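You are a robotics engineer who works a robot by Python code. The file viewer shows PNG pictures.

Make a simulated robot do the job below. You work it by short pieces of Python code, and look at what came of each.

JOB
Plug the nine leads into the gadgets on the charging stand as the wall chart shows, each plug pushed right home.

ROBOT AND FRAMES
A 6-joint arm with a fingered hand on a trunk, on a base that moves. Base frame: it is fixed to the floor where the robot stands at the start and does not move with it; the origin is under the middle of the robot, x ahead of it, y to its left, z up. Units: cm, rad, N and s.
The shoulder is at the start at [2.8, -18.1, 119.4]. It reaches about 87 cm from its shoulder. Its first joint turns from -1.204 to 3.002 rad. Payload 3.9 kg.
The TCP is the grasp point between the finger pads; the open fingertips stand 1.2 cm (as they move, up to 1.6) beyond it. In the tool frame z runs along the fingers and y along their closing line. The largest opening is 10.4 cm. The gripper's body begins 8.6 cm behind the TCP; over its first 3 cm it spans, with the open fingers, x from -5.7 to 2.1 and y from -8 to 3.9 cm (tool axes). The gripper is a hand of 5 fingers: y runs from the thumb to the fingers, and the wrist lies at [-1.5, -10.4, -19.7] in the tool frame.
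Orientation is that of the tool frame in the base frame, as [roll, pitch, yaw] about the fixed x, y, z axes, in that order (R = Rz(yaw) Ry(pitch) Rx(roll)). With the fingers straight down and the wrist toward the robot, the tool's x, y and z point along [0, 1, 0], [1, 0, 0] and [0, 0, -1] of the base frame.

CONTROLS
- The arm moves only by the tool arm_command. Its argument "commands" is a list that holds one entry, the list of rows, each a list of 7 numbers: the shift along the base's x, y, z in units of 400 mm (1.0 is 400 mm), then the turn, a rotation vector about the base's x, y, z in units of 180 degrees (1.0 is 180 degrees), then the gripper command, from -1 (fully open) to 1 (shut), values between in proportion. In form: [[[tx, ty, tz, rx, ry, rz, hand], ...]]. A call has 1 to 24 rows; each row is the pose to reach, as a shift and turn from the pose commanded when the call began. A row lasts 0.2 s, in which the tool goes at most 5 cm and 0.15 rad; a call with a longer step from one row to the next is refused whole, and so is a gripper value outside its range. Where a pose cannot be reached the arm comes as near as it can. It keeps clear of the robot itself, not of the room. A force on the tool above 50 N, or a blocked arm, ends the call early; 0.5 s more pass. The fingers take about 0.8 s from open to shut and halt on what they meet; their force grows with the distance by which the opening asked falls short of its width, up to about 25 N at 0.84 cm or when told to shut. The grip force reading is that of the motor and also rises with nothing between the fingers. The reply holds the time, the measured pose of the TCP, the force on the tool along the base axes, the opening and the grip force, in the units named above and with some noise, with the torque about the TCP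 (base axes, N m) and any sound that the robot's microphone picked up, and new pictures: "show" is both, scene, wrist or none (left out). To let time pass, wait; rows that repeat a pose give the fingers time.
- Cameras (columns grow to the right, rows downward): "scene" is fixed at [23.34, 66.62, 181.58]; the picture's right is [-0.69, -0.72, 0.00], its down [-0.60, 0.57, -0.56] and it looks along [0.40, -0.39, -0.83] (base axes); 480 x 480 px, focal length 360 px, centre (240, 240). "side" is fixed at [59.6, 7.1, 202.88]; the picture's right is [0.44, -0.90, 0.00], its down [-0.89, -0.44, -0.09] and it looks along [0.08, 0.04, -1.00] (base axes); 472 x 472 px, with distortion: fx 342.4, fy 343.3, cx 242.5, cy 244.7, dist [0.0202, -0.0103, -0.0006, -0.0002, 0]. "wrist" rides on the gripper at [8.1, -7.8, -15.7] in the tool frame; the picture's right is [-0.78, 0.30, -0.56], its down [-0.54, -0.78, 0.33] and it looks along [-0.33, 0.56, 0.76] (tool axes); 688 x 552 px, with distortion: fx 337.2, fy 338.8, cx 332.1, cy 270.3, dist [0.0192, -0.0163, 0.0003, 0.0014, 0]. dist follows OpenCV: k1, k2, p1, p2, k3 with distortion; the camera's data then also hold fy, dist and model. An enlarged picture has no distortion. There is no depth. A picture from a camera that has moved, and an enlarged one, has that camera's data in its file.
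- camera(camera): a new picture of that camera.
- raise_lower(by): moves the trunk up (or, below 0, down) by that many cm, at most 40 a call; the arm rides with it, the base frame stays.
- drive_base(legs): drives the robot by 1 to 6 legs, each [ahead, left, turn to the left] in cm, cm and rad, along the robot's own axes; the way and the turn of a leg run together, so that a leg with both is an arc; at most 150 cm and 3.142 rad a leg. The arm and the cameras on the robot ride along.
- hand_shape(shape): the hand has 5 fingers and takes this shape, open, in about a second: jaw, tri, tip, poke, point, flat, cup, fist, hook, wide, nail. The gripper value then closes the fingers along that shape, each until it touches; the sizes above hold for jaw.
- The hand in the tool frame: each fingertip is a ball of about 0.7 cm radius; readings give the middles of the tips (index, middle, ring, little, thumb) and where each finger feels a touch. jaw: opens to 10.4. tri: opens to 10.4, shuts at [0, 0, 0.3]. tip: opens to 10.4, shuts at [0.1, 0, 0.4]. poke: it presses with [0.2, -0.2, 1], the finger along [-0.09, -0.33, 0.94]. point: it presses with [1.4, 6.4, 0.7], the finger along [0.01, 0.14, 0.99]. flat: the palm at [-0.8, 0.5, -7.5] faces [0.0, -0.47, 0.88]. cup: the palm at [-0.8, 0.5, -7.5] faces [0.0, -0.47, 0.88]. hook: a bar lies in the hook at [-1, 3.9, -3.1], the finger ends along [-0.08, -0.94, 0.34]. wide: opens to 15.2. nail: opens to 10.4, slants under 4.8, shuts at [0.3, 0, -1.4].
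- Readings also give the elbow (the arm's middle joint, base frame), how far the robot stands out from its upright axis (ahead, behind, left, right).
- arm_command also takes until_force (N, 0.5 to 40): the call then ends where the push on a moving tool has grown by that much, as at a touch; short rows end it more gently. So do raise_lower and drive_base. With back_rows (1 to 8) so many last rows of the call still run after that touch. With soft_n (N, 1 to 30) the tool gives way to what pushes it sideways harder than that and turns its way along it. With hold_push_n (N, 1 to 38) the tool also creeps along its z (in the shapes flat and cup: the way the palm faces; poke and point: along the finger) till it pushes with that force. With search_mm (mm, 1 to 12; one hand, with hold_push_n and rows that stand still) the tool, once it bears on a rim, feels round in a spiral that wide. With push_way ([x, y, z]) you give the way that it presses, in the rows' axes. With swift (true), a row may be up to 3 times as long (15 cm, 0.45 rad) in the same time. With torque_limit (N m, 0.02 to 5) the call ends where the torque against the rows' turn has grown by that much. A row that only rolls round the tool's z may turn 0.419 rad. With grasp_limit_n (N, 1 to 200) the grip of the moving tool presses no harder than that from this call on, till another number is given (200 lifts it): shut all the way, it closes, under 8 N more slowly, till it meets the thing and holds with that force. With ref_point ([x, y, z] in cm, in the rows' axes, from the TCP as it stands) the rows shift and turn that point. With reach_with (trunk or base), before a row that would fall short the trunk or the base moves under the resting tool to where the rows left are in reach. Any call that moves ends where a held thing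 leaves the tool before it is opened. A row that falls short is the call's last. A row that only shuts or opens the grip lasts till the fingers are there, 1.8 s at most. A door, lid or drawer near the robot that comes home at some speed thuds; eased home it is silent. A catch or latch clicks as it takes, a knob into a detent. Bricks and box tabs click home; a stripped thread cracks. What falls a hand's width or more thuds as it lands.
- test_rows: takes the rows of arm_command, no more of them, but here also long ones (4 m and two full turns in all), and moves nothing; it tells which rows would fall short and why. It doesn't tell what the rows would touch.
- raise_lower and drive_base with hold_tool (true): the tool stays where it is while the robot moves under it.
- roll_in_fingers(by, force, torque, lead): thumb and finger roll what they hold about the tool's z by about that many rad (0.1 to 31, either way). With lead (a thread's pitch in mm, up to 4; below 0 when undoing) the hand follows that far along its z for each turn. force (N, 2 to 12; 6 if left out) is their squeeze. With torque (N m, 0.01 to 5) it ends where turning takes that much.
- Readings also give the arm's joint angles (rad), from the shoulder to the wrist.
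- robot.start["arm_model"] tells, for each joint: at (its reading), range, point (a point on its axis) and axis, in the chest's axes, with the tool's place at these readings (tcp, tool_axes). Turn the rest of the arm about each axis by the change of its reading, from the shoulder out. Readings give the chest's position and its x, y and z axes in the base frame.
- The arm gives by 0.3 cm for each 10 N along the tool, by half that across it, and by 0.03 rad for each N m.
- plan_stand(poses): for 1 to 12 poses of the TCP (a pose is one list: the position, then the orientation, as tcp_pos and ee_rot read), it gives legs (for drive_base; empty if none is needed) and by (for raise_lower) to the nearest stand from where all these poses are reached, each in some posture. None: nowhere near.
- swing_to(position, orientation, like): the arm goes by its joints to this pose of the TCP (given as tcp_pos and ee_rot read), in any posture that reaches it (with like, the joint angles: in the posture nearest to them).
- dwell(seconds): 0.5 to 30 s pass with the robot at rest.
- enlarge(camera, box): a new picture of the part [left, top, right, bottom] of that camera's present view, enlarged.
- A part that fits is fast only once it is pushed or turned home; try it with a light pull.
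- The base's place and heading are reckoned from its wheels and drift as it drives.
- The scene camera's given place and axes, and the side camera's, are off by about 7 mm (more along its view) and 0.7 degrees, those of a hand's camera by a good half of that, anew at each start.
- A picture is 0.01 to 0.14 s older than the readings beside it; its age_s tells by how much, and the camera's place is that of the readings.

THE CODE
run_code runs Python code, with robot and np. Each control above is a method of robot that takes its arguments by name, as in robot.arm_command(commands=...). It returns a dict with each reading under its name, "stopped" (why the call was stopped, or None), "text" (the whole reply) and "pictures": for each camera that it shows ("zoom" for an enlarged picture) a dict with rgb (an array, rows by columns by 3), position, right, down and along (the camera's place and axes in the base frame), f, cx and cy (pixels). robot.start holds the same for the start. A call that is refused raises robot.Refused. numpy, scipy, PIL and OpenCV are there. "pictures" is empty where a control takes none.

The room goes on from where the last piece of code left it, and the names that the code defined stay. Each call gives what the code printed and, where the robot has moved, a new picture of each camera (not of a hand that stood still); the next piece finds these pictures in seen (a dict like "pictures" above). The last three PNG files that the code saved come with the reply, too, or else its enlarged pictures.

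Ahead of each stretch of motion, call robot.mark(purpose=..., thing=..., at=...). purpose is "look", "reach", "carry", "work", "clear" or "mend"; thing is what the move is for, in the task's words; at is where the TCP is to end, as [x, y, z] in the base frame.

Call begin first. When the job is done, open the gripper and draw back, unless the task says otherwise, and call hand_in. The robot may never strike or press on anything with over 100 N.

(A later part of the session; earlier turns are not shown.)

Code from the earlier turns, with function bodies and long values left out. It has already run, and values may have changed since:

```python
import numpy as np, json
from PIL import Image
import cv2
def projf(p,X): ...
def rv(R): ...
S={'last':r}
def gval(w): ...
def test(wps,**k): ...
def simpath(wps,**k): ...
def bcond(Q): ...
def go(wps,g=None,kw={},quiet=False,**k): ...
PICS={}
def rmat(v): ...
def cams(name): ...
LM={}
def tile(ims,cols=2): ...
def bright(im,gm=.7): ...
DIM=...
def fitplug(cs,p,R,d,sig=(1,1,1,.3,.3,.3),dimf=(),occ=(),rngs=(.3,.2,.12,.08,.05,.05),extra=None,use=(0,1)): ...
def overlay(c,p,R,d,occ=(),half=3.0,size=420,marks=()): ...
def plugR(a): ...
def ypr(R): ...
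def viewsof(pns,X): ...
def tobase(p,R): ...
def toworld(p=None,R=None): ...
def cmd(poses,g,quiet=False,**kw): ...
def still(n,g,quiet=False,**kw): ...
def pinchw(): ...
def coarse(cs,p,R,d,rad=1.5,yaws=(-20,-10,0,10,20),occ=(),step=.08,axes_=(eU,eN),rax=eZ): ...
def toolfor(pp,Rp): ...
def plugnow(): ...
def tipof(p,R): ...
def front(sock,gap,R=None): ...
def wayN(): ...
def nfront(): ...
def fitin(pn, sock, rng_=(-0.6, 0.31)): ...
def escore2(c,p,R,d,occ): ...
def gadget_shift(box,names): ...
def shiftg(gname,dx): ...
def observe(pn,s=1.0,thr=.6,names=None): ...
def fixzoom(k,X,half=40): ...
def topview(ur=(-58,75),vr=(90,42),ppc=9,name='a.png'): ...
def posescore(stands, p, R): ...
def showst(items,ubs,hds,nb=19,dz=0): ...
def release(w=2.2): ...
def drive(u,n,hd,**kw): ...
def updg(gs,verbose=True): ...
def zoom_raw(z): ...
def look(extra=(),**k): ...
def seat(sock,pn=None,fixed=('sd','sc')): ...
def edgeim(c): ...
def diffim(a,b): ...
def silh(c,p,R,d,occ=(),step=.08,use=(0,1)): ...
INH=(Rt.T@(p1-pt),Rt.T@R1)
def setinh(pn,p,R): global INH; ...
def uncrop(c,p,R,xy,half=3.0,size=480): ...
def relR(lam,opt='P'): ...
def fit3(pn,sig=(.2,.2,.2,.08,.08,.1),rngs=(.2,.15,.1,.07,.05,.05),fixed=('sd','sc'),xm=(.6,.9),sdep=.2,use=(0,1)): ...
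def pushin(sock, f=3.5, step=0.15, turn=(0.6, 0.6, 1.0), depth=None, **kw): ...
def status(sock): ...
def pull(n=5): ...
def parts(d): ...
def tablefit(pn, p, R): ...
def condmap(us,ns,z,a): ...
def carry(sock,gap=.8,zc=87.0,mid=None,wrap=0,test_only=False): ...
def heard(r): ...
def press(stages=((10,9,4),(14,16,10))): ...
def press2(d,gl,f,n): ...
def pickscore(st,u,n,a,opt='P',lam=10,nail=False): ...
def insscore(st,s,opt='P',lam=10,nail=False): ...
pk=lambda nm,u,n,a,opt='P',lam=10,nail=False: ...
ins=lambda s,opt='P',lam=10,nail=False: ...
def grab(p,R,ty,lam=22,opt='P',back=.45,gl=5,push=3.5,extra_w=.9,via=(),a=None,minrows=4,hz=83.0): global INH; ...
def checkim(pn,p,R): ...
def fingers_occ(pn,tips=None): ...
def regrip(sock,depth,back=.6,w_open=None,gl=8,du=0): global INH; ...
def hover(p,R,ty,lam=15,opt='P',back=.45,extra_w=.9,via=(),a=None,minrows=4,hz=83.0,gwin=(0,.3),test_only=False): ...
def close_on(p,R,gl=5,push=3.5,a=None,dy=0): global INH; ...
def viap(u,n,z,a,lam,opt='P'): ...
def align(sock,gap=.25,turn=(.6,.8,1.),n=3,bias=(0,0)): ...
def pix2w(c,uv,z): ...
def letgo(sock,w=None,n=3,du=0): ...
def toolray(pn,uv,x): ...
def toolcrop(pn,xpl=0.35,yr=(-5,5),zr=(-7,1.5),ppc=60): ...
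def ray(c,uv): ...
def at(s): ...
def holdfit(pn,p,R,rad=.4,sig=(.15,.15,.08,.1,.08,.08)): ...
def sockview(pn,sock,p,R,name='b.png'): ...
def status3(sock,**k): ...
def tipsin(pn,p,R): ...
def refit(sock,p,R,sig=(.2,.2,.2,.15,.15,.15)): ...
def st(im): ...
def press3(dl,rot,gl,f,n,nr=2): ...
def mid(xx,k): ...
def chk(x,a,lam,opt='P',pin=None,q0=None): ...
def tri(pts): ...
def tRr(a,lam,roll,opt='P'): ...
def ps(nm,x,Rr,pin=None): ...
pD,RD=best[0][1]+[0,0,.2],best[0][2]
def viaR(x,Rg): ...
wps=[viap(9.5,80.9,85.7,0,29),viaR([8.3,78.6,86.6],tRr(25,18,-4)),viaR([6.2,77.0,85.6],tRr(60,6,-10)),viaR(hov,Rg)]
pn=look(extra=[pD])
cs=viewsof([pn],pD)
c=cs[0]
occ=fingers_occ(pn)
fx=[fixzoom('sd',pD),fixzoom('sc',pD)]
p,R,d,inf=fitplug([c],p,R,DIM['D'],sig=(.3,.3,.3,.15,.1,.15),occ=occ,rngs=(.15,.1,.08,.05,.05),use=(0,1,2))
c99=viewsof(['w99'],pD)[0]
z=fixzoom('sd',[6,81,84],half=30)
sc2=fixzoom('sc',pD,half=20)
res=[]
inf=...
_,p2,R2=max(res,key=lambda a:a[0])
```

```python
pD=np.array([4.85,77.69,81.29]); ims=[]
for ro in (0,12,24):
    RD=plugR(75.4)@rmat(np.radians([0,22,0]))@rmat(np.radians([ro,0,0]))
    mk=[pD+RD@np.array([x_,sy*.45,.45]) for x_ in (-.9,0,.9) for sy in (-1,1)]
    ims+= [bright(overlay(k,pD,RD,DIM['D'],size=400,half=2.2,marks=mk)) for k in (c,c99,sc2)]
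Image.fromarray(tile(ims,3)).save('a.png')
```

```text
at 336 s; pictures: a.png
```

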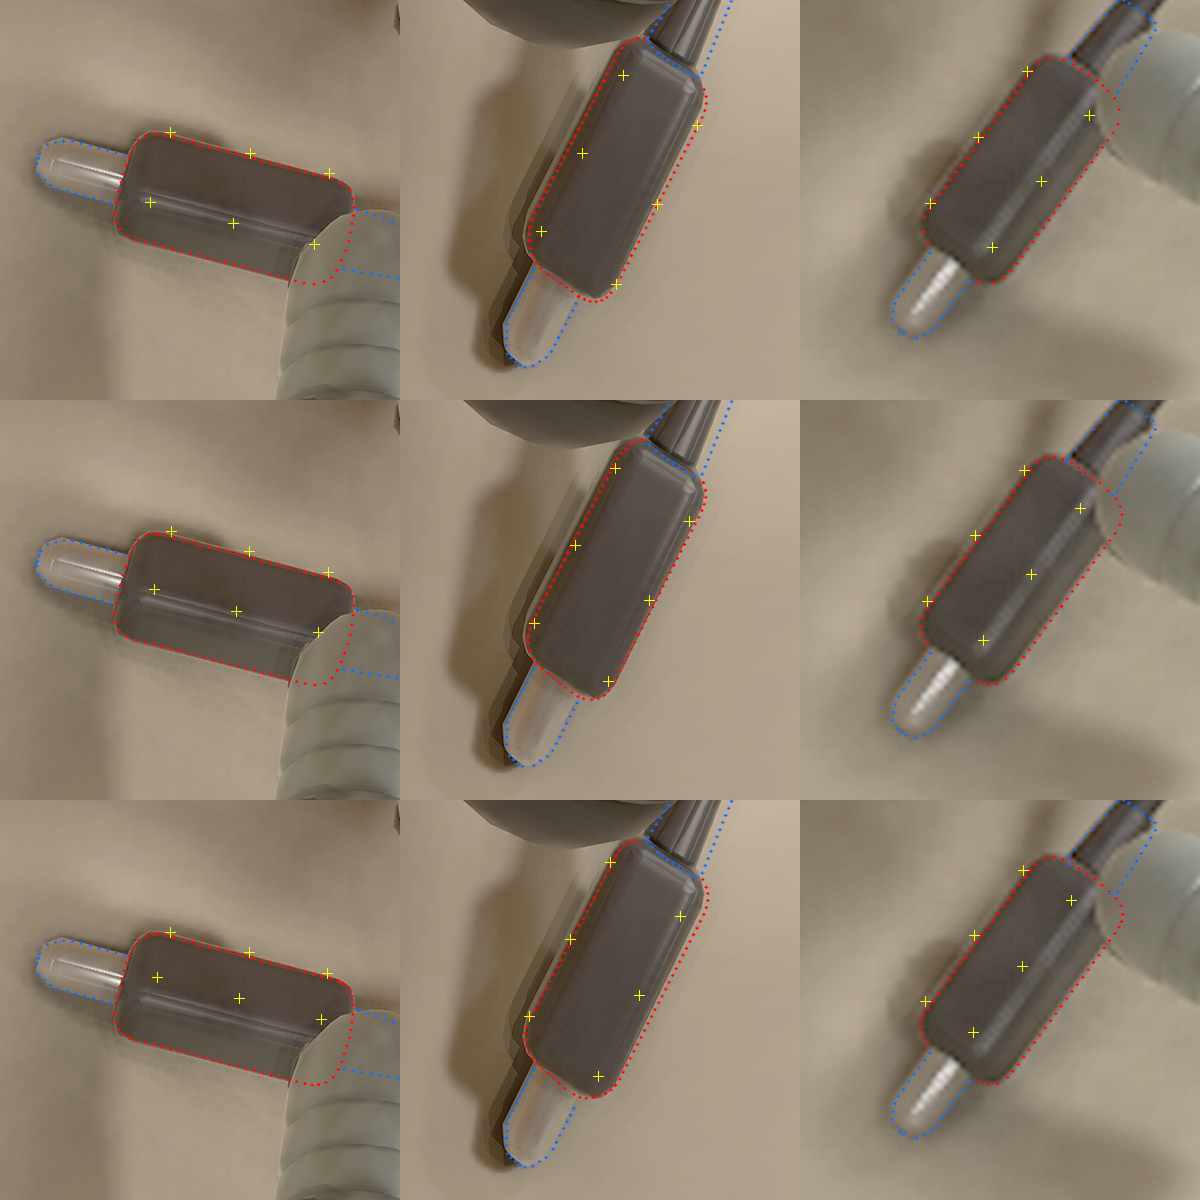

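```python
a1=fixzoom('sd',[6.5,80.5,86],half=20); a2=fixzoom('sc',[6.5,80.5,86],half=20)
pt,Rt=toworld()
cand=[pt+Rt@np.array(x) for x in ([.3,2.9,-2.4],[.3,4.3,-4.2],[.3,4.0,-5.])]
ims=[]
for k in (a1,a2):
    im=bright(k['rgb']).copy()
    for X,col in zip(cand,((255,255,0),(255,0,255),(0,255,255))):
        q=projf(k,X)[0]; cv2.drawMarker(im,(int(q[0]),int(q[1])),col,cv2.MARKER_CROSS,12)
    ims.append(cv2.resize(im,(600,600)))
Image.fromarray(tile(ims,2)).save('a.png'); print(cand, a1['rgb'].shape,a2['rgb'].shape)
```

```text
[array([ 6.122, 80.097, 85.314]), array([ 6.476, 81.032, 87.364]), array([ 6.374, 80.583, 88.084])] (472, 472, 3) (480, 480, 3)
at 336 s; pictures: a.png
```

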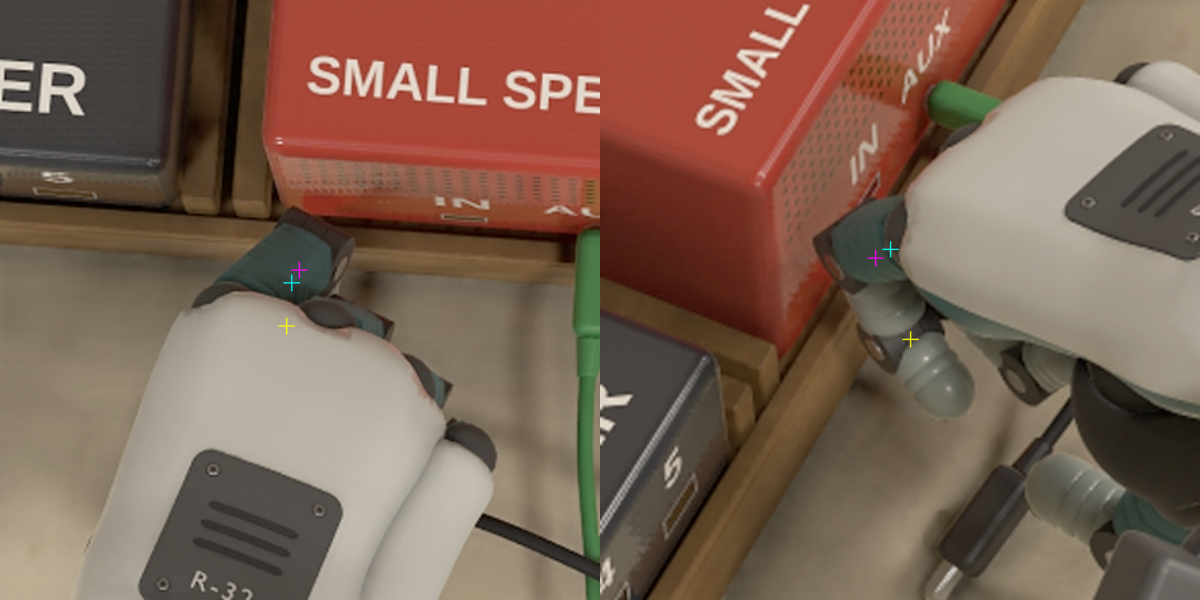

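```python
for nm,(q1,q2) in {'PIP centre':((312,250),(850-600,245)),'PIP outer':((305,212),(822-600,228))}.items():
    X=tri([(a1,np.array(q1)*472/600),(a2,np.array(q2)*480/600)]); X=X[0] if isinstance(X,tuple) else X; print(nm,X,Rt.T@(X-pt))
```

```text
PIP centre [ 6.676 81.65  87.211] [ 0.274  4.904 -3.916]
PIP outer [ 6.507 82.318 87.703] [ 0.641  5.584 -4.261]
at 336 s; pictures: none, as the robot has not moved
```

```python
RD=plugR(75.4)@rmat(np.radians([0,22,0]))@rmat(np.radians([4,0,0]))
Rg=tRr(75.4,-2,-9); x=pD+RD@np.array([-.5,0,.17]); p0=pinchw(); _,Rw=toworld()
robot.mark(purpose='reach',thing='black lead, barrel plug (for the router)',at=list(viaR(x,Rg)[0]))
poses=[]
for k,kk in ((.22,.5),(.44,1),(.64,1),(.8,1),(.92,1),(1,1)):
    Rk=rmat(rv(Rg@Rw.T)*kk)@Rw; xx=x-Rg[:,2]*(1-k)*2.35; xx=xx+(1-kk)*(p0-(x-Rg[:,2]*2.35)); poses.append(viaR(xx,Rk))
r=cmd(poses,gval(1.8),until_force=2.5); print(pinchw(),x)
pn=look(); c=cams(pn)[PICS[pn]['pinch']]; occ=fingers_occ(pn); sc2=fixzoom('sc',pD,half=20)
p,R,d,inf=fitplug([c,sc2],pD,RD,DIM['D'],sig=(.2,.2,.15,.05,.05,.05),occ=occ,rngs=(.15,.1,.08,.05,.05),use=(0,1,2)); print(p,ypr(R),inf['inl'],tipsin(pn,p,R))
Image.fromarray(tile([bright(overlay(k,p,R,DIM['D'],occ,size=500,half=3)) for k in [c,sc2]],2)).save('a.png')
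```

```text
t 337.7 tcp [ 5.23  77.687 80.07 ] F [ 0.466 -0.182  0.3  ] w 1.89 gf 0.0 q [ 0.286 -0.086  1.703 -0.489 -1.225  0.485] stop None
    ["joints allow a turn about the tool's z of: [1.745, -2.443]"]
[ 5.356 77.609 81.668] [ 5.24  77.601 81.635]
w101 n 11 jit [ 0.063 -0.058 -0.004  0.    -0.001 -0.   ] tool [ 5.902 77.932 79.951]
[ 4.867 77.711 81.269] [ 75.9 -19.7   5.2] [0.62, 0.6] [-0.775 -1.775  0.331 -0.575  1.463 -0.293]
at 338 s; pictures: scene, wrist, side, a.png
```

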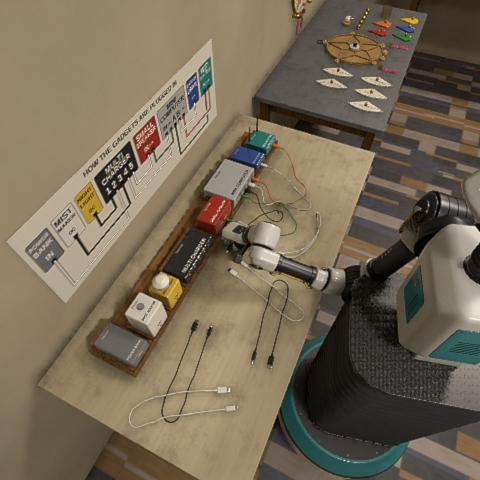

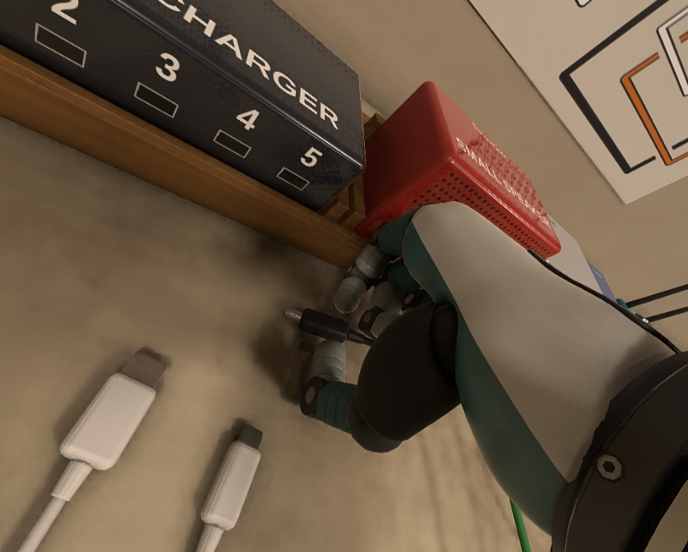

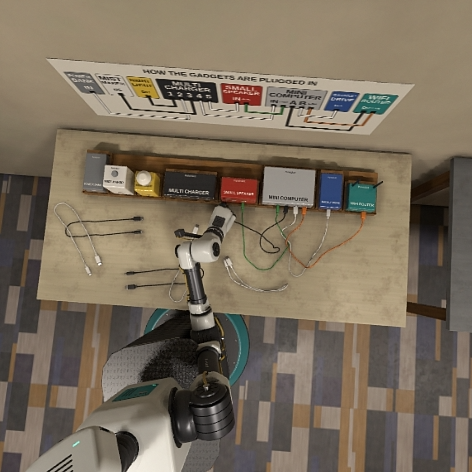

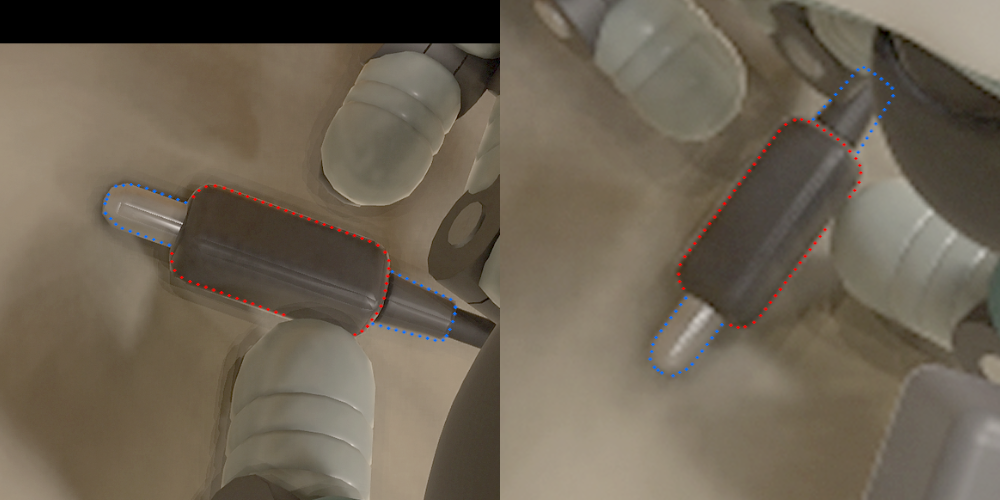

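```python
pw_,Rw=toworld(); dl=R@np.array([.08,.14,-.14])
r=cmd([tobase(pw_+dl,Rw)]*2,[gval(1.8),gval(1.5)],quiet=True,grasp_limit_n=6)
r=still(1,1.0,grasp_limit_n=6); print(r['fingertips'],r['finger_force'])
pn=look(); p,R=holdfit(pn,p,R)
```

```text
t 339.7 tcp [ 5.148 77.505 79.84 ] F [ 0.47 -0.72 -0.4 ] w 0.85 gf 6.0 q [ 0.281 -0.087  1.705 -0.492 -1.222  0.487] stop None
    ['mean force: [0.19, 0.12, -0.07]', 'touch: [[0.24, 0.52, -1.51], -, -, -, [0.29, -0.65, -1.5]]', "joints allow a turn about the tool's z of: [1.745, -2.443]"]
[[0.37, 1.03, -1.4], [-0.75, -0.41, -5.14], [-2.43, -0.66, -5.9], [-3.63, -0.81, -6.65], [0.22, -1.22, -1.63]] 6.0
w102 n 11 jit [ 0.121 -0.049  0.023 -0.     0.    -0.001] tool [ 5.863 77.801 79.791]
[ 4.827 77.65  81.33 ] [ 79.5 -20.4   6.7] [0.74] inhand [ 0.909 -0.165 -1.616] tips in plug frame [-0.688 -1.122  0.076 -0.624  1.114 -0.289]
at 340 s; pictures: scene, wrist, side, a.png
```

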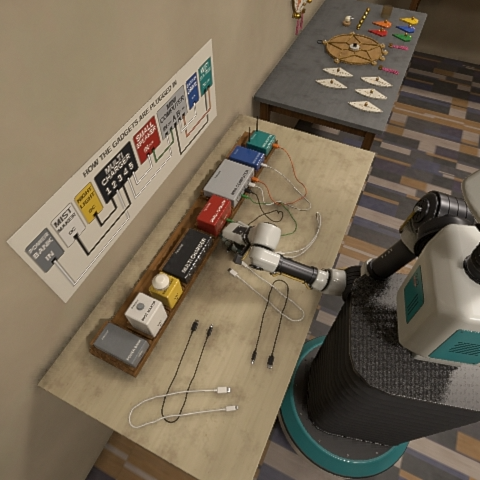

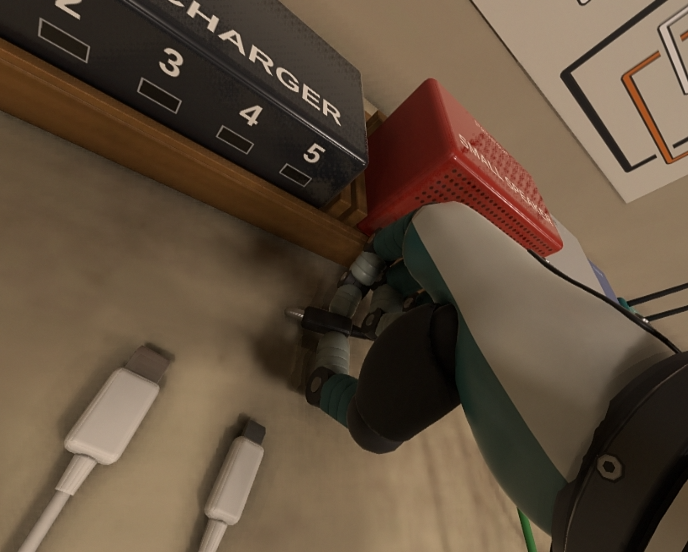

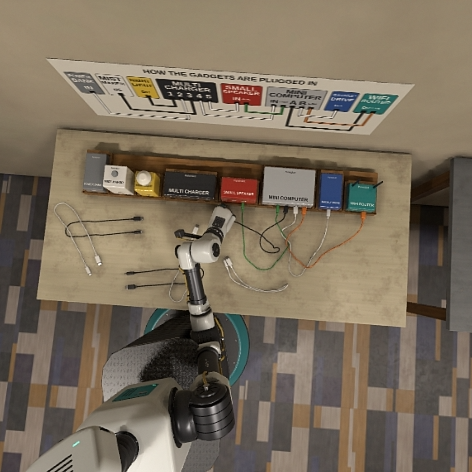

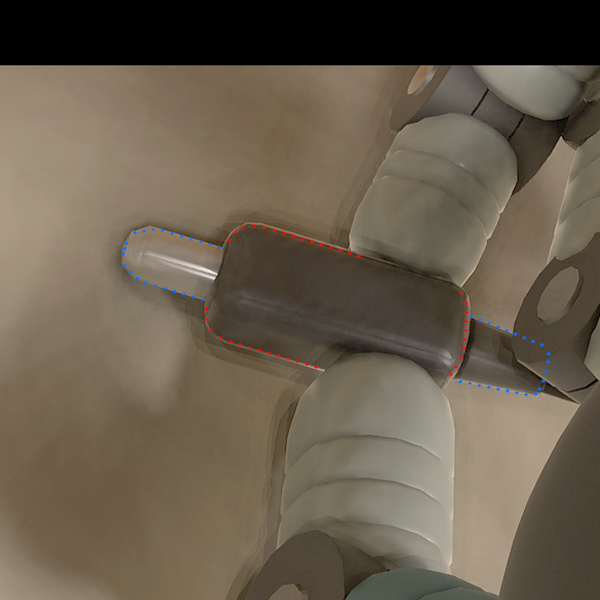

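```python
a1=fixzoom('sd',[22,73,82],half=30); a2=fixzoom('sc',[22,73,82],half=30)
a3=fixzoom('sd',[20.5,72.5,82.5],half=10); a4=fixzoom('sc',[20.5,72.5,82.5],half=10)
Image.fromarray(tile([cv2.resize(bright(k['rgb']),(640,640)) for k in (a1,a2,a3,a4)],2)).save('a.png')
```

```text
at 340 s; pictures: a.png
```

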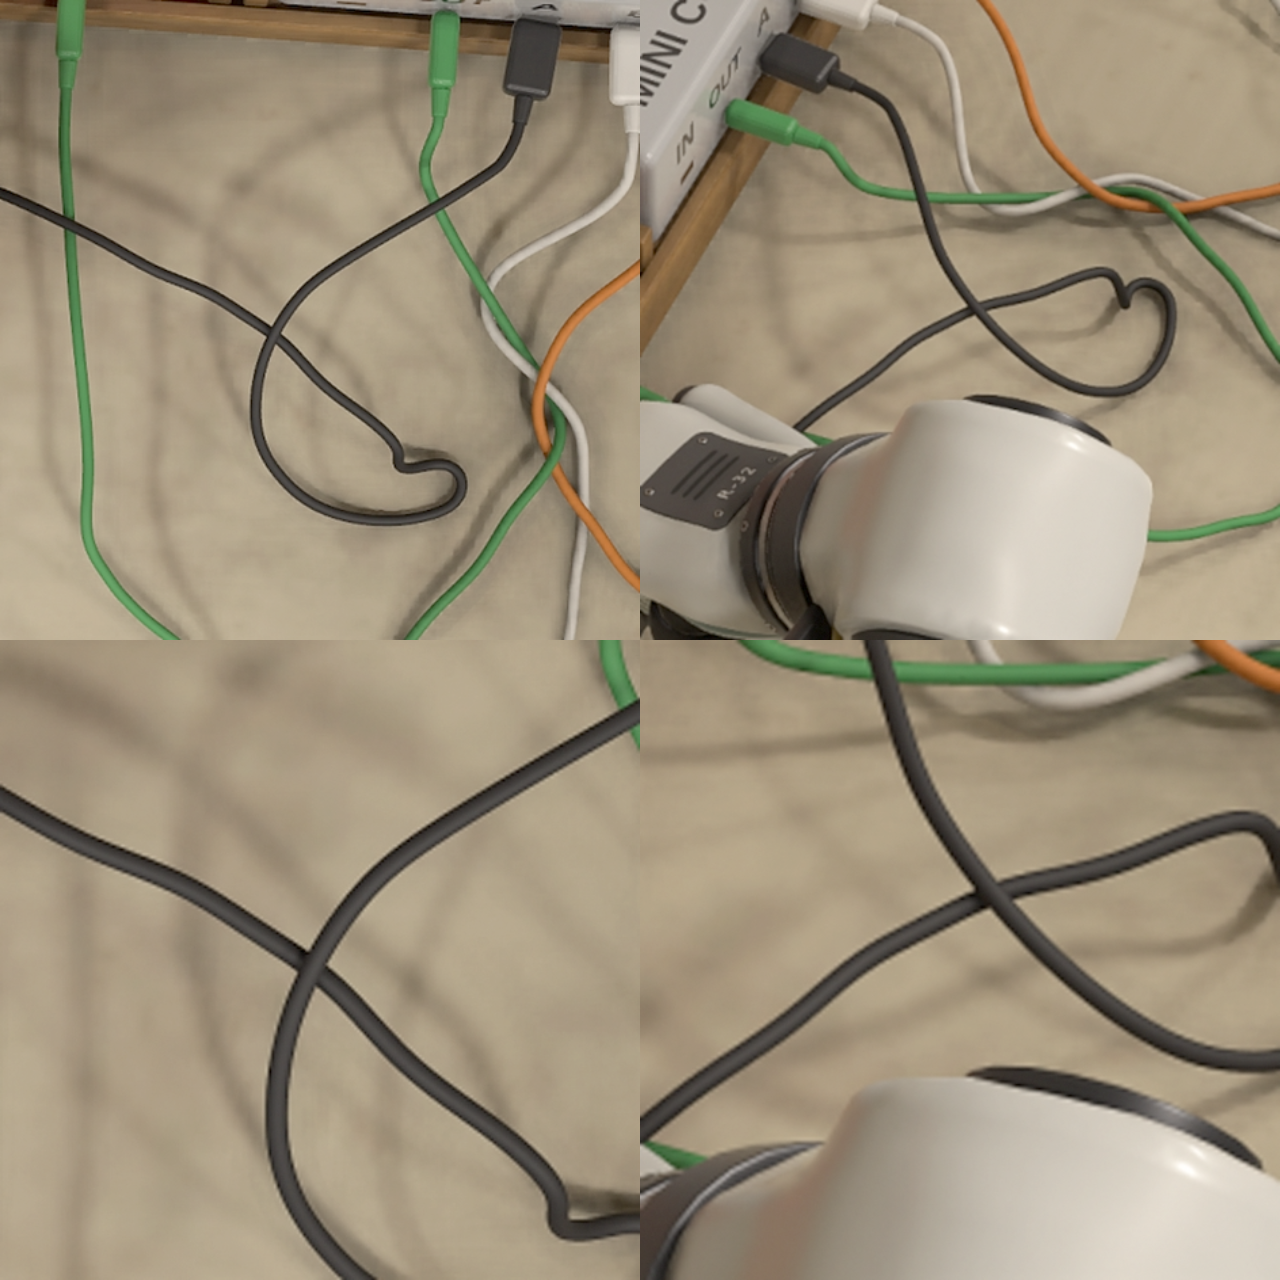

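```python
def PR(a,pit=0,ro=0): return plugR(a)@rmat(np.radians([0,pit,0]))@rmat(np.radians([ro,0,0]))
def pw(x,a,pit=0,ro=0): return tobase(*toolfor(np.array(x,float),PR(a,pit,ro)))
p,R=plugnow()
wps=[pw(p+[0.3,-.6,2.0],78,18,6),pw([10,73,87.5],58,8,3),pw([22,70.5,89.5],25,0,0),pw([37,72,88.5],2,0,-4)]
Q=simpath(wps,vmax=3.5); print(bcond(Q).max(),test(wps)[:40])
robot.mark(purpose='carry',thing='black lead, barrel plug to the router DC',at=list(pw(front('RDC',.8),0,0,-6)[0]))
r=go(wps,1.0,vmax=3.5)
a1=fixzoom('sd',[32,73,82],half=45); a2=fixzoom('sc',[32,73,82],half=45)
Image.fromarray(tile([cv2.resize(bright(k['rgb']),(640,640)) for k in (a1,a2)],2)).save('a.png')
```

```text
rows 13 err 0.0001 margin 0.25 min|j6| 1.22 maxstep 0.15 end [ 0.13   0.597  1.717 -0.413 -1.756  1.864]
-0.32225355029065617 would fall short: row 2, 3 (row 2: the a
Traceback (most recent call last):
  File "code214", line 7, in <module>
    r=go(wps,1.0,vmax=3.5)
  File "code27", line 6, in go
    if not t.startswith('every row'): raise Exception(t)
                                      ^^^^^^^^^^^^^^^^^^
Exception: would fall short: row 2, 3 (row 2: the arm would meet the robot's body; short by 1.2 cm and 0.07 rad; another posture of the arm reaches the last pose; with reach_with the robot looks for a place from which the rows are in reach)
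fingertips at the last pose, as now bent (base frame): [[80.3, -8.9, 88.6], [77.3, -7.4, 91.2], [75.5, -7.7, 91.2], [74.2, -7.9, 91.4], [79.5, -7.0, 88.0]]
at 340 s; pictures: scene, wrist, side
```

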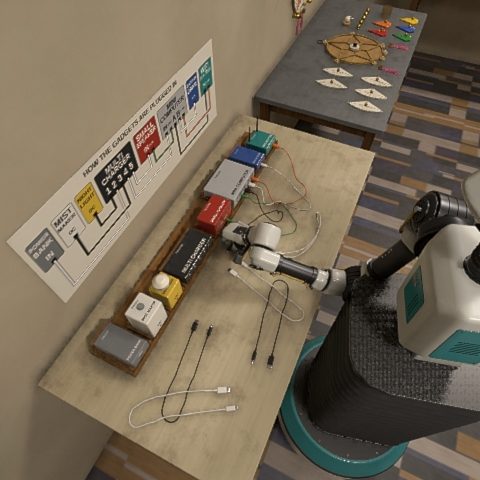

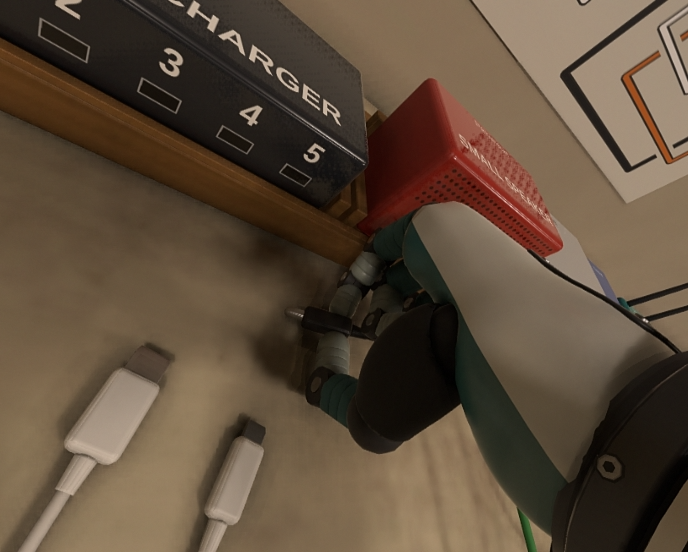

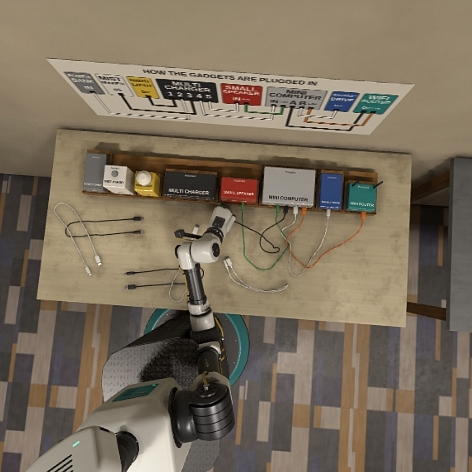

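```python
opts=[[pw(p+[0.5,-.1,1.6],74,18,6),pw([11,75.5,87],50,10,3),pw([22,71.5,89.5],22,0,0),pw([37,72,88.5],2,0,-4)],
      [pw(p+[0.8,-.1,1.6],72,20,6),pw([12,76,87],45,14,3),pw([23,72,89.5],20,4,0),pw([37,72,88.5],2,0,-4)]]
for w_ in opts:
    Q=simpath(w_,vmax=3.5); print(Q[:6,:].round(2)); print(test(w_,vmax=3.5)[:200])
```

```text
rows 13 err 0.0001 margin 0.24 min|j6| 1.22 maxstep 0.15 end [ 0.13   0.597  1.717 -0.413 -1.756  1.864]
[[ 0.28 -0.08  0.    1.7  -0.48 -1.22  0.49]
 [ 0.29 -0.08  0.    1.73 -0.51 -1.26  0.56]
 [ 0.29 -0.08  0.    1.76 -0.57 -1.31  0.68]
 [ 0.28 -0.07  0.    1.8  -0.62 -1.36  0.8 ]
 [ 0.26 -0.04  0.    1.84 -0.64 -1.42  0.92]
 [ 0.24 -0.    0.    1.88 -0.67 -1.47  1.04]]
every row is in reach
fingertips at the last pose, as now bent (base frame): [[80.3, -8.9, 88.6], [77.3, -7.4, 91.2], [75.5, -7.7, 91.2], [74.2, -7.9, 91.4], [79.5, -7.0, 88.0]]
rows 13 err 0.0001 margin 0.23 min|j6| 1.22 maxstep 0.14 end [ 0.13   0.597  1.717 -0.413 -1.756  1.864]
[[ 0.28 -0.08  0.    1.7  -0.48 -1.22  0.49]
 [ 0.29 -0.09  0.    1.71 -0.54 -1.26  0.56]
 [ 0.3  -0.1   0.    1.72 -0.62 -1.32  0.67]
 [ 0.31 -0.08  0.    1.74 -0.67 -1.37  0.79]
 [ 0.31 -0.06  0.    1.76 -0.71 -1.44  0.89]
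 [ 0.31 -0.02  0.    1.78 -0.73 -1.51  1.  ]]
every row is in reach
fingertips at the last pose, as now bent (base frame): [[80.3, -8.9, 88.6], [77.3, -7.4, 91.2], [75.5, -7.7, 91.2], [74.2, -7.9, 91.4], [79.5, -7.0, 88.0]]
at 340 s; pictures: scene, wrist, side
```

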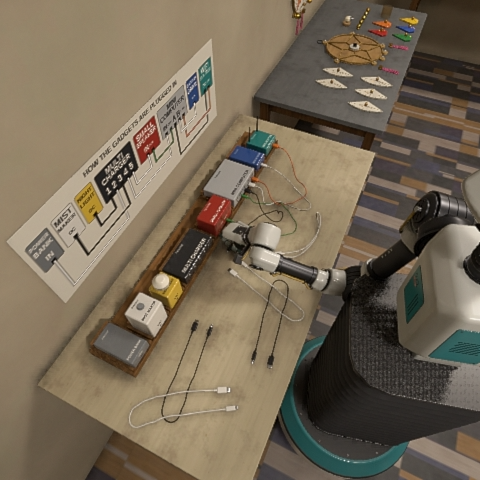

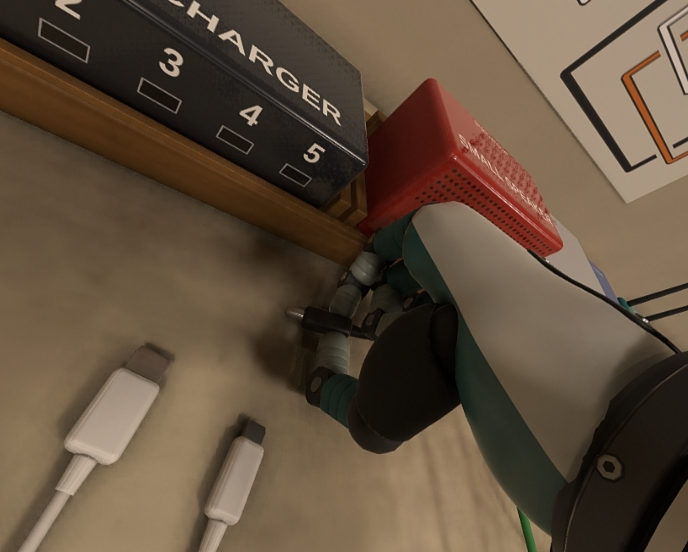

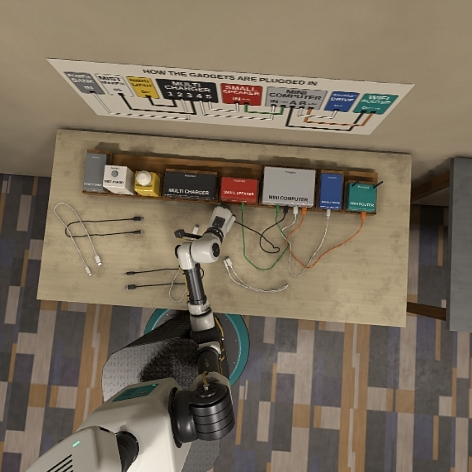

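```python
r=go(opts[0],1.0,vmax=3.5)
a1=fixzoom('sd',[32,73,82],half=45); a2=fixzoom('sc',[32,73,82],half=45)
Image.fromarray(tile([cv2.resize(bright(k['rgb']),(640,640)) for k in (a1,a2)],2)).save('a.png')
```

```text
t 343.4 tcp [36.995 71.609 86.77 ] F [ 0.559 -0.218 -0.7  ] w 0.75 gf 5.9 q [ 0.141  0.581  1.723 -0.436 -1.765  1.84 ] stop None
    ['touch: [[0.35, 0.46, -1.53], -, -, -, [0.36, -0.61, -1.4]]', "joints allow a turn about the tool's z of: [0.524, -0.873]"]
at 343 s; pictures: scene, wrist, side, a.png
```

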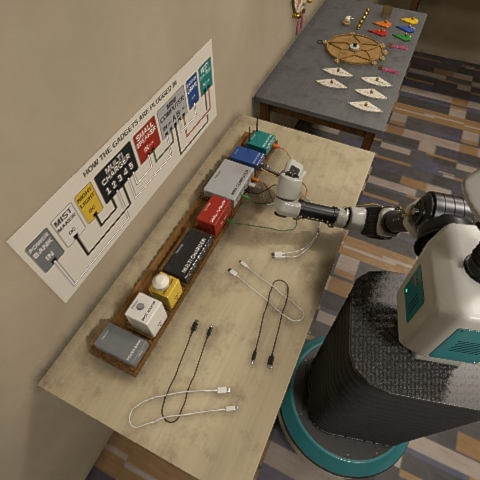

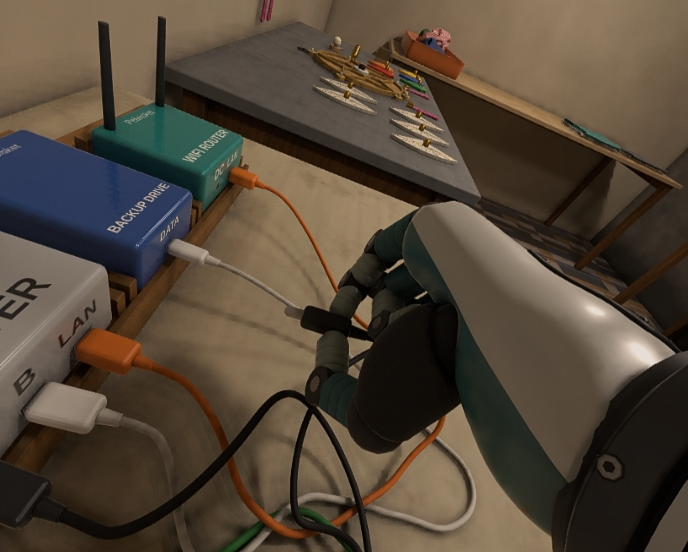

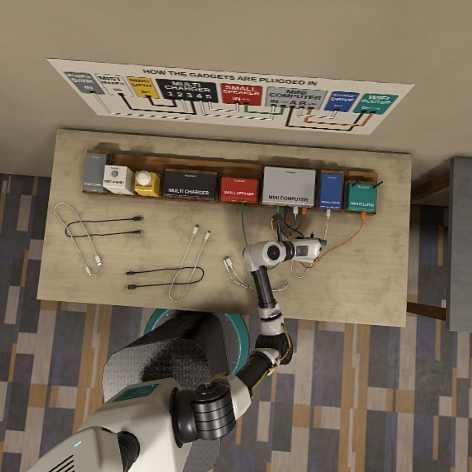

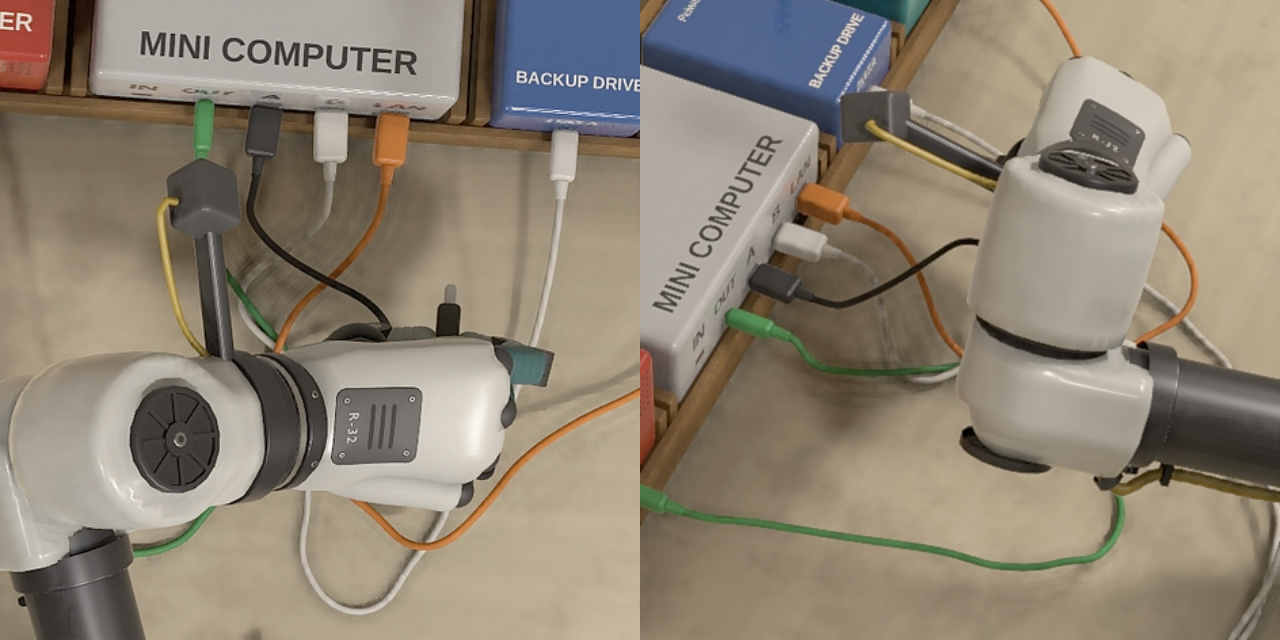

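```python
updg(['RO','PC'])
pn=look(); p,R=fit3(pn,fixed=('sd',),xm=(.3,),sig=(.2,.2,.2,.15,.1,.1)); print(tipsin(pn,p,R), ypr(INH[1]))
```

```text
RO shift [-0.033  0.011] turn -1.09 deg 3
PC shift [-0.014  0.071] turn -0.08 deg 4
w103 n 12 jit [-0.028 -0.063 -0.012 -0.001  0.001  0.001] tool [37.587 71.702 86.855]
plug [36.973 72.097 88.507] [-1.7 -3.9 -0.9] tip [37.037 74.296 88.357] [0.7, 0.95] inhand [ 0.915 -0.115 -1.553]
[-0.643 -1.095  0.139 -0.639  1.065 -0.336] [ -94.7   22.3 -161.7]
at 343 s; pictures: a.png
```

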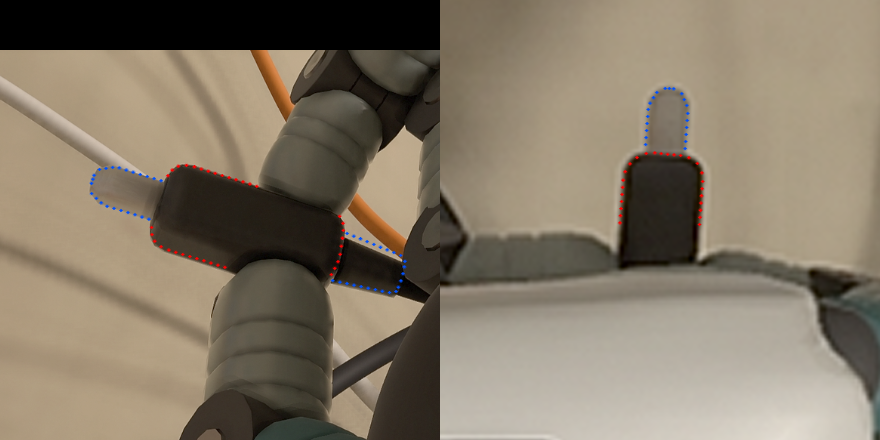

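```python
pe=front('RDC',.8)
wps=[pw([46,74.5,87.6],0,0,-2),pw(pe+[-.5,-1.8,.8],0,0,-3),pw(pe,0,0,-3)]
Q=simpath(wps,vmax=3); print(bcond(Q).max())
r=go(wps,1.0,vmax=3)
updg(['RO','PC']); pn=look(); p,R=fit3(pn,fixed=('sd',),xm=(.3,),sig=(.2,.2,.2,.15,.1,.1)); print(tipsin(pn,p,R),tipof(p,R)-LM['s_RDC']['X']); sockview(pn,'RDC',p,R)
```

```text
rows 7 err 0.0001 margin 0.25 min|j6| 1.14 maxstep 0.17 end [ 0.372  0.71   0.998 -0.393 -1.144  1.943]
-0.27033309008855055
t 345.9 tcp [51.863 79.997 82.74 ] F [-0.668 -0.061 -0.4  ] w 0.73 gf 5.8 q [ 0.363  0.712  1.035 -0.384 -1.176  1.939] stop None
    ['touch: [[0.34, 0.47, -1.52], -, -, -, [0.35, -0.65, -1.48]]', "joints allow a turn about the tool's z of: [0.873, -1.396]"]
RO shift [-0.033  0.011] turn -1.09 deg 3
PC shift [-0.014  0.071] turn -0.08 deg 4
w104 n 4 jit [ 0.109  0.072  0.091  0.    -0.     0.   ] tool [52.691 79.754 82.696]
plug [52.021 80.02  84.356] [-2.1  0.4 -8.6] tip [52.102 82.223 84.37 ] [0.64, 0.78] inhand [ 0.92  -0.103 -1.555]
[-0.608 -1.114  0.022 -0.679  1.082 -0.234] [ 0.079 -0.866  0.12 ]
at 346 s; pictures: scene, wrist, side, a.png, b.png
```

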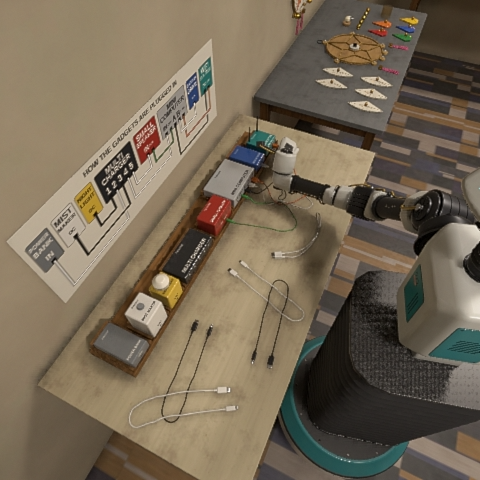

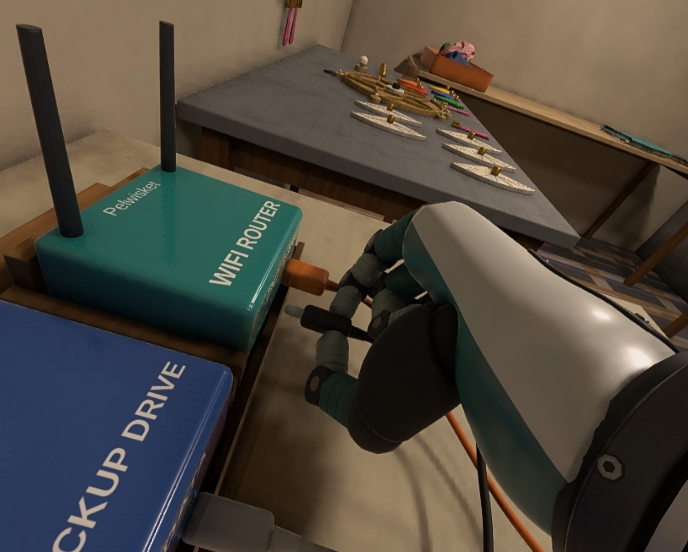

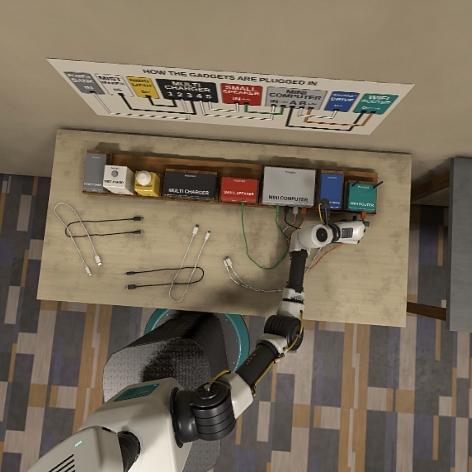

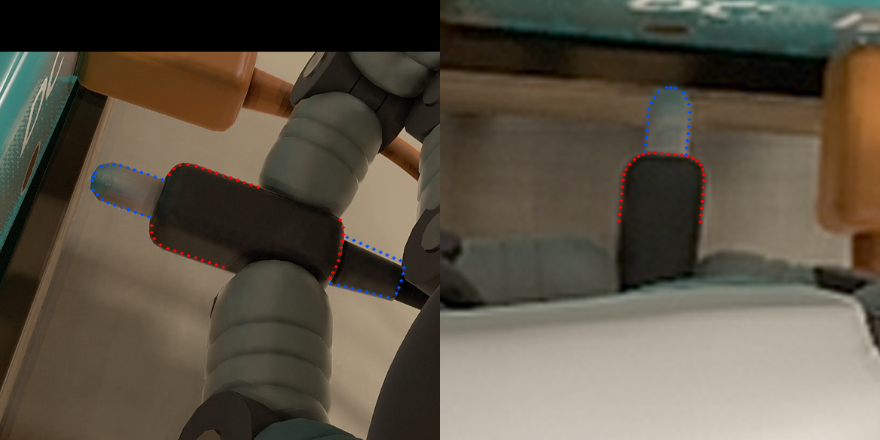

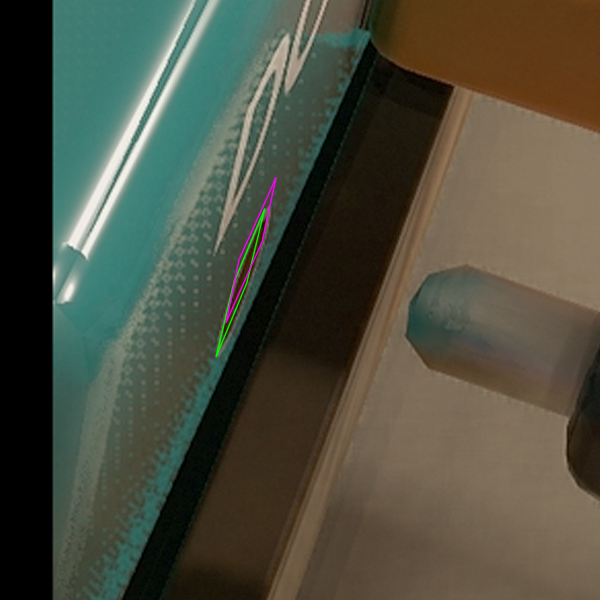

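```python
robot.mark(purpose='work',thing='black lead, barrel plug into the router DC',at=list(pw(front('RDC',-.9),0,0,-6)[0]))
r=pushin('RDC',f=3,depth=.55,turn=(0,.6,.7),grasp_limit_n=8)
pn=look(); p,R,im=fitin(pn,'RDC',(-.3,.31)); setinh(pn,p,R)
Image.fromarray(tile([bright(im),overlay(fixzoom('sd',p),p,R,DIM['D'],size=480)],2)).save('a.png')
```

```text
t 348.5 tcp [51.861 80.899 82.56 ] F [-0.17   0.389  0.3  ] w 0.69 gf 8.3 q [ 0.398  0.703  0.986 -0.403 -1.131  1.923] stop stopped in row 10: the force on the tool changed by as much as was asked; the commanded pose now lies on the row's line, as far along as the tool got
    ['touch: [[0.41, 0.65, -1.44], -, -, -, [0.3, -0.57, -1.51]]', "joints allow a turn about the tool's z of: [0.873, -1.396]", "stopped in row 10: the force on the tool changed by as much as was asked; the commanded pose now lies on the row's line, as far along as the tool got"]
tip-socket [ 0.029  0.023 -0.06 ] home at 0.93
w105 n 4 jit [ 0.125 -0.018  0.024  0.001 -0.    -0.004] tool [52.73  80.655 82.477]
fit 4.01 [51.95  80.901 84.152] [ 1.1  1.8 -7.4] tip-socket [-0.117  0.015 -0.029] depth by centre 0.02 of 0.93 [0.77] inhand [ 0.93  -0.197 -1.604]
at 349 s; pictures: scene, wrist, side, a.png
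```

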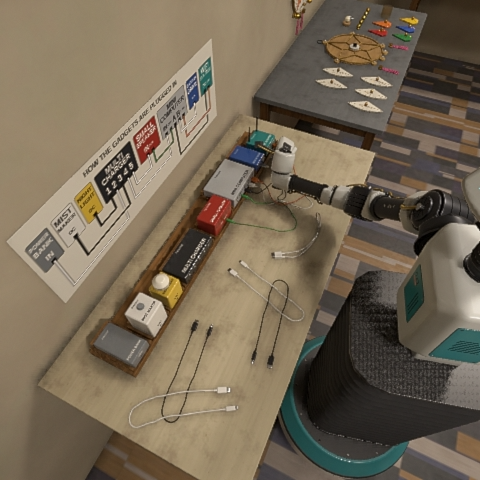

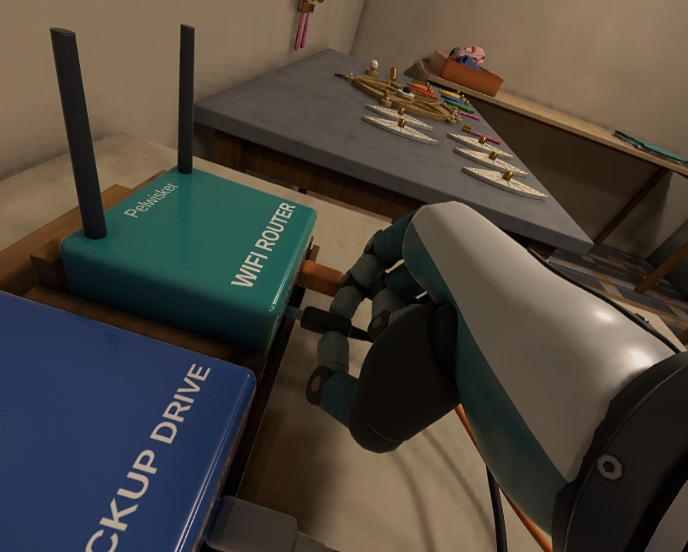

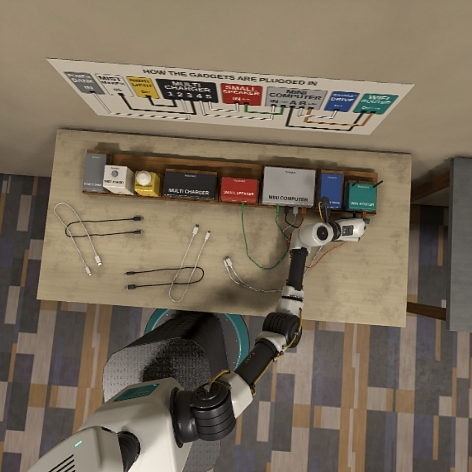

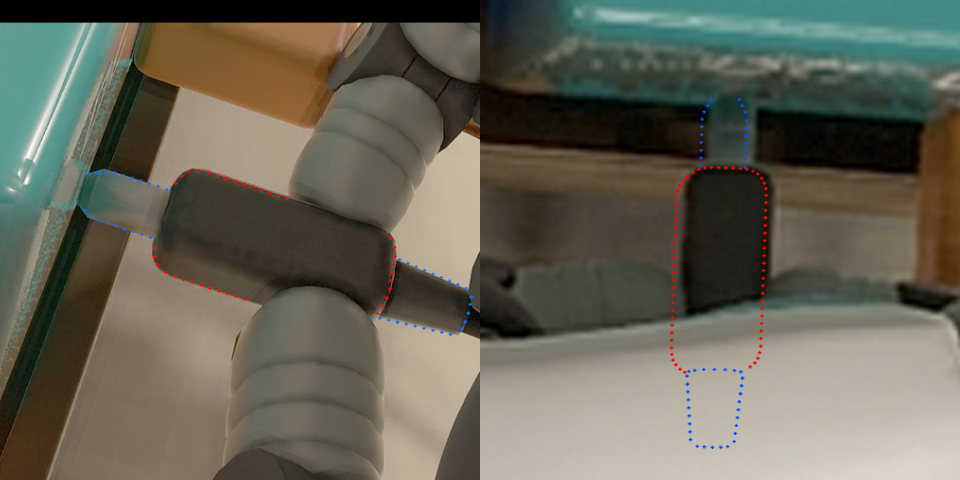

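```python
p,R=fit3(pn,fixed=('sd',),xm=(.0,),sig=(.2,.2,.2,.05,.1,.1),use=(0,1,2)); print(tipsin(pn,p,R),tipof(p,R)-LM['s_RDC']['X'],LM['s_RDC']['X'],LM['s_RLAN']['X']); sockview(pn,'RDC',p,R)
print([ (k,np.round(v[0],1)) for k,v in PICS[pn]['obs'].items()])
```

```text
plug [52.03  80.897 84.084] [-0.9 -0.1 -8.7] tip [52.066 83.101 84.08 ] [0.68, 0.64] inhand [ 0.894 -0.144 -1.52 ]
[-0.557 -1.049  0.096 -0.677  1.001 -0.359] [ 0.043  0.013 -0.17 ] [52.023 83.089 84.25 ] [55.116 83.032 84.252]
[('tDR2', array([-0.4,  0.4])), ('tRO0', array([-0.5, -0.2])), ('tRO1', array([-0.2, -0. ])), ('tRO2', array([-0.2, -0.1]))]
at 349 s; pictures: a.png, b.png
```

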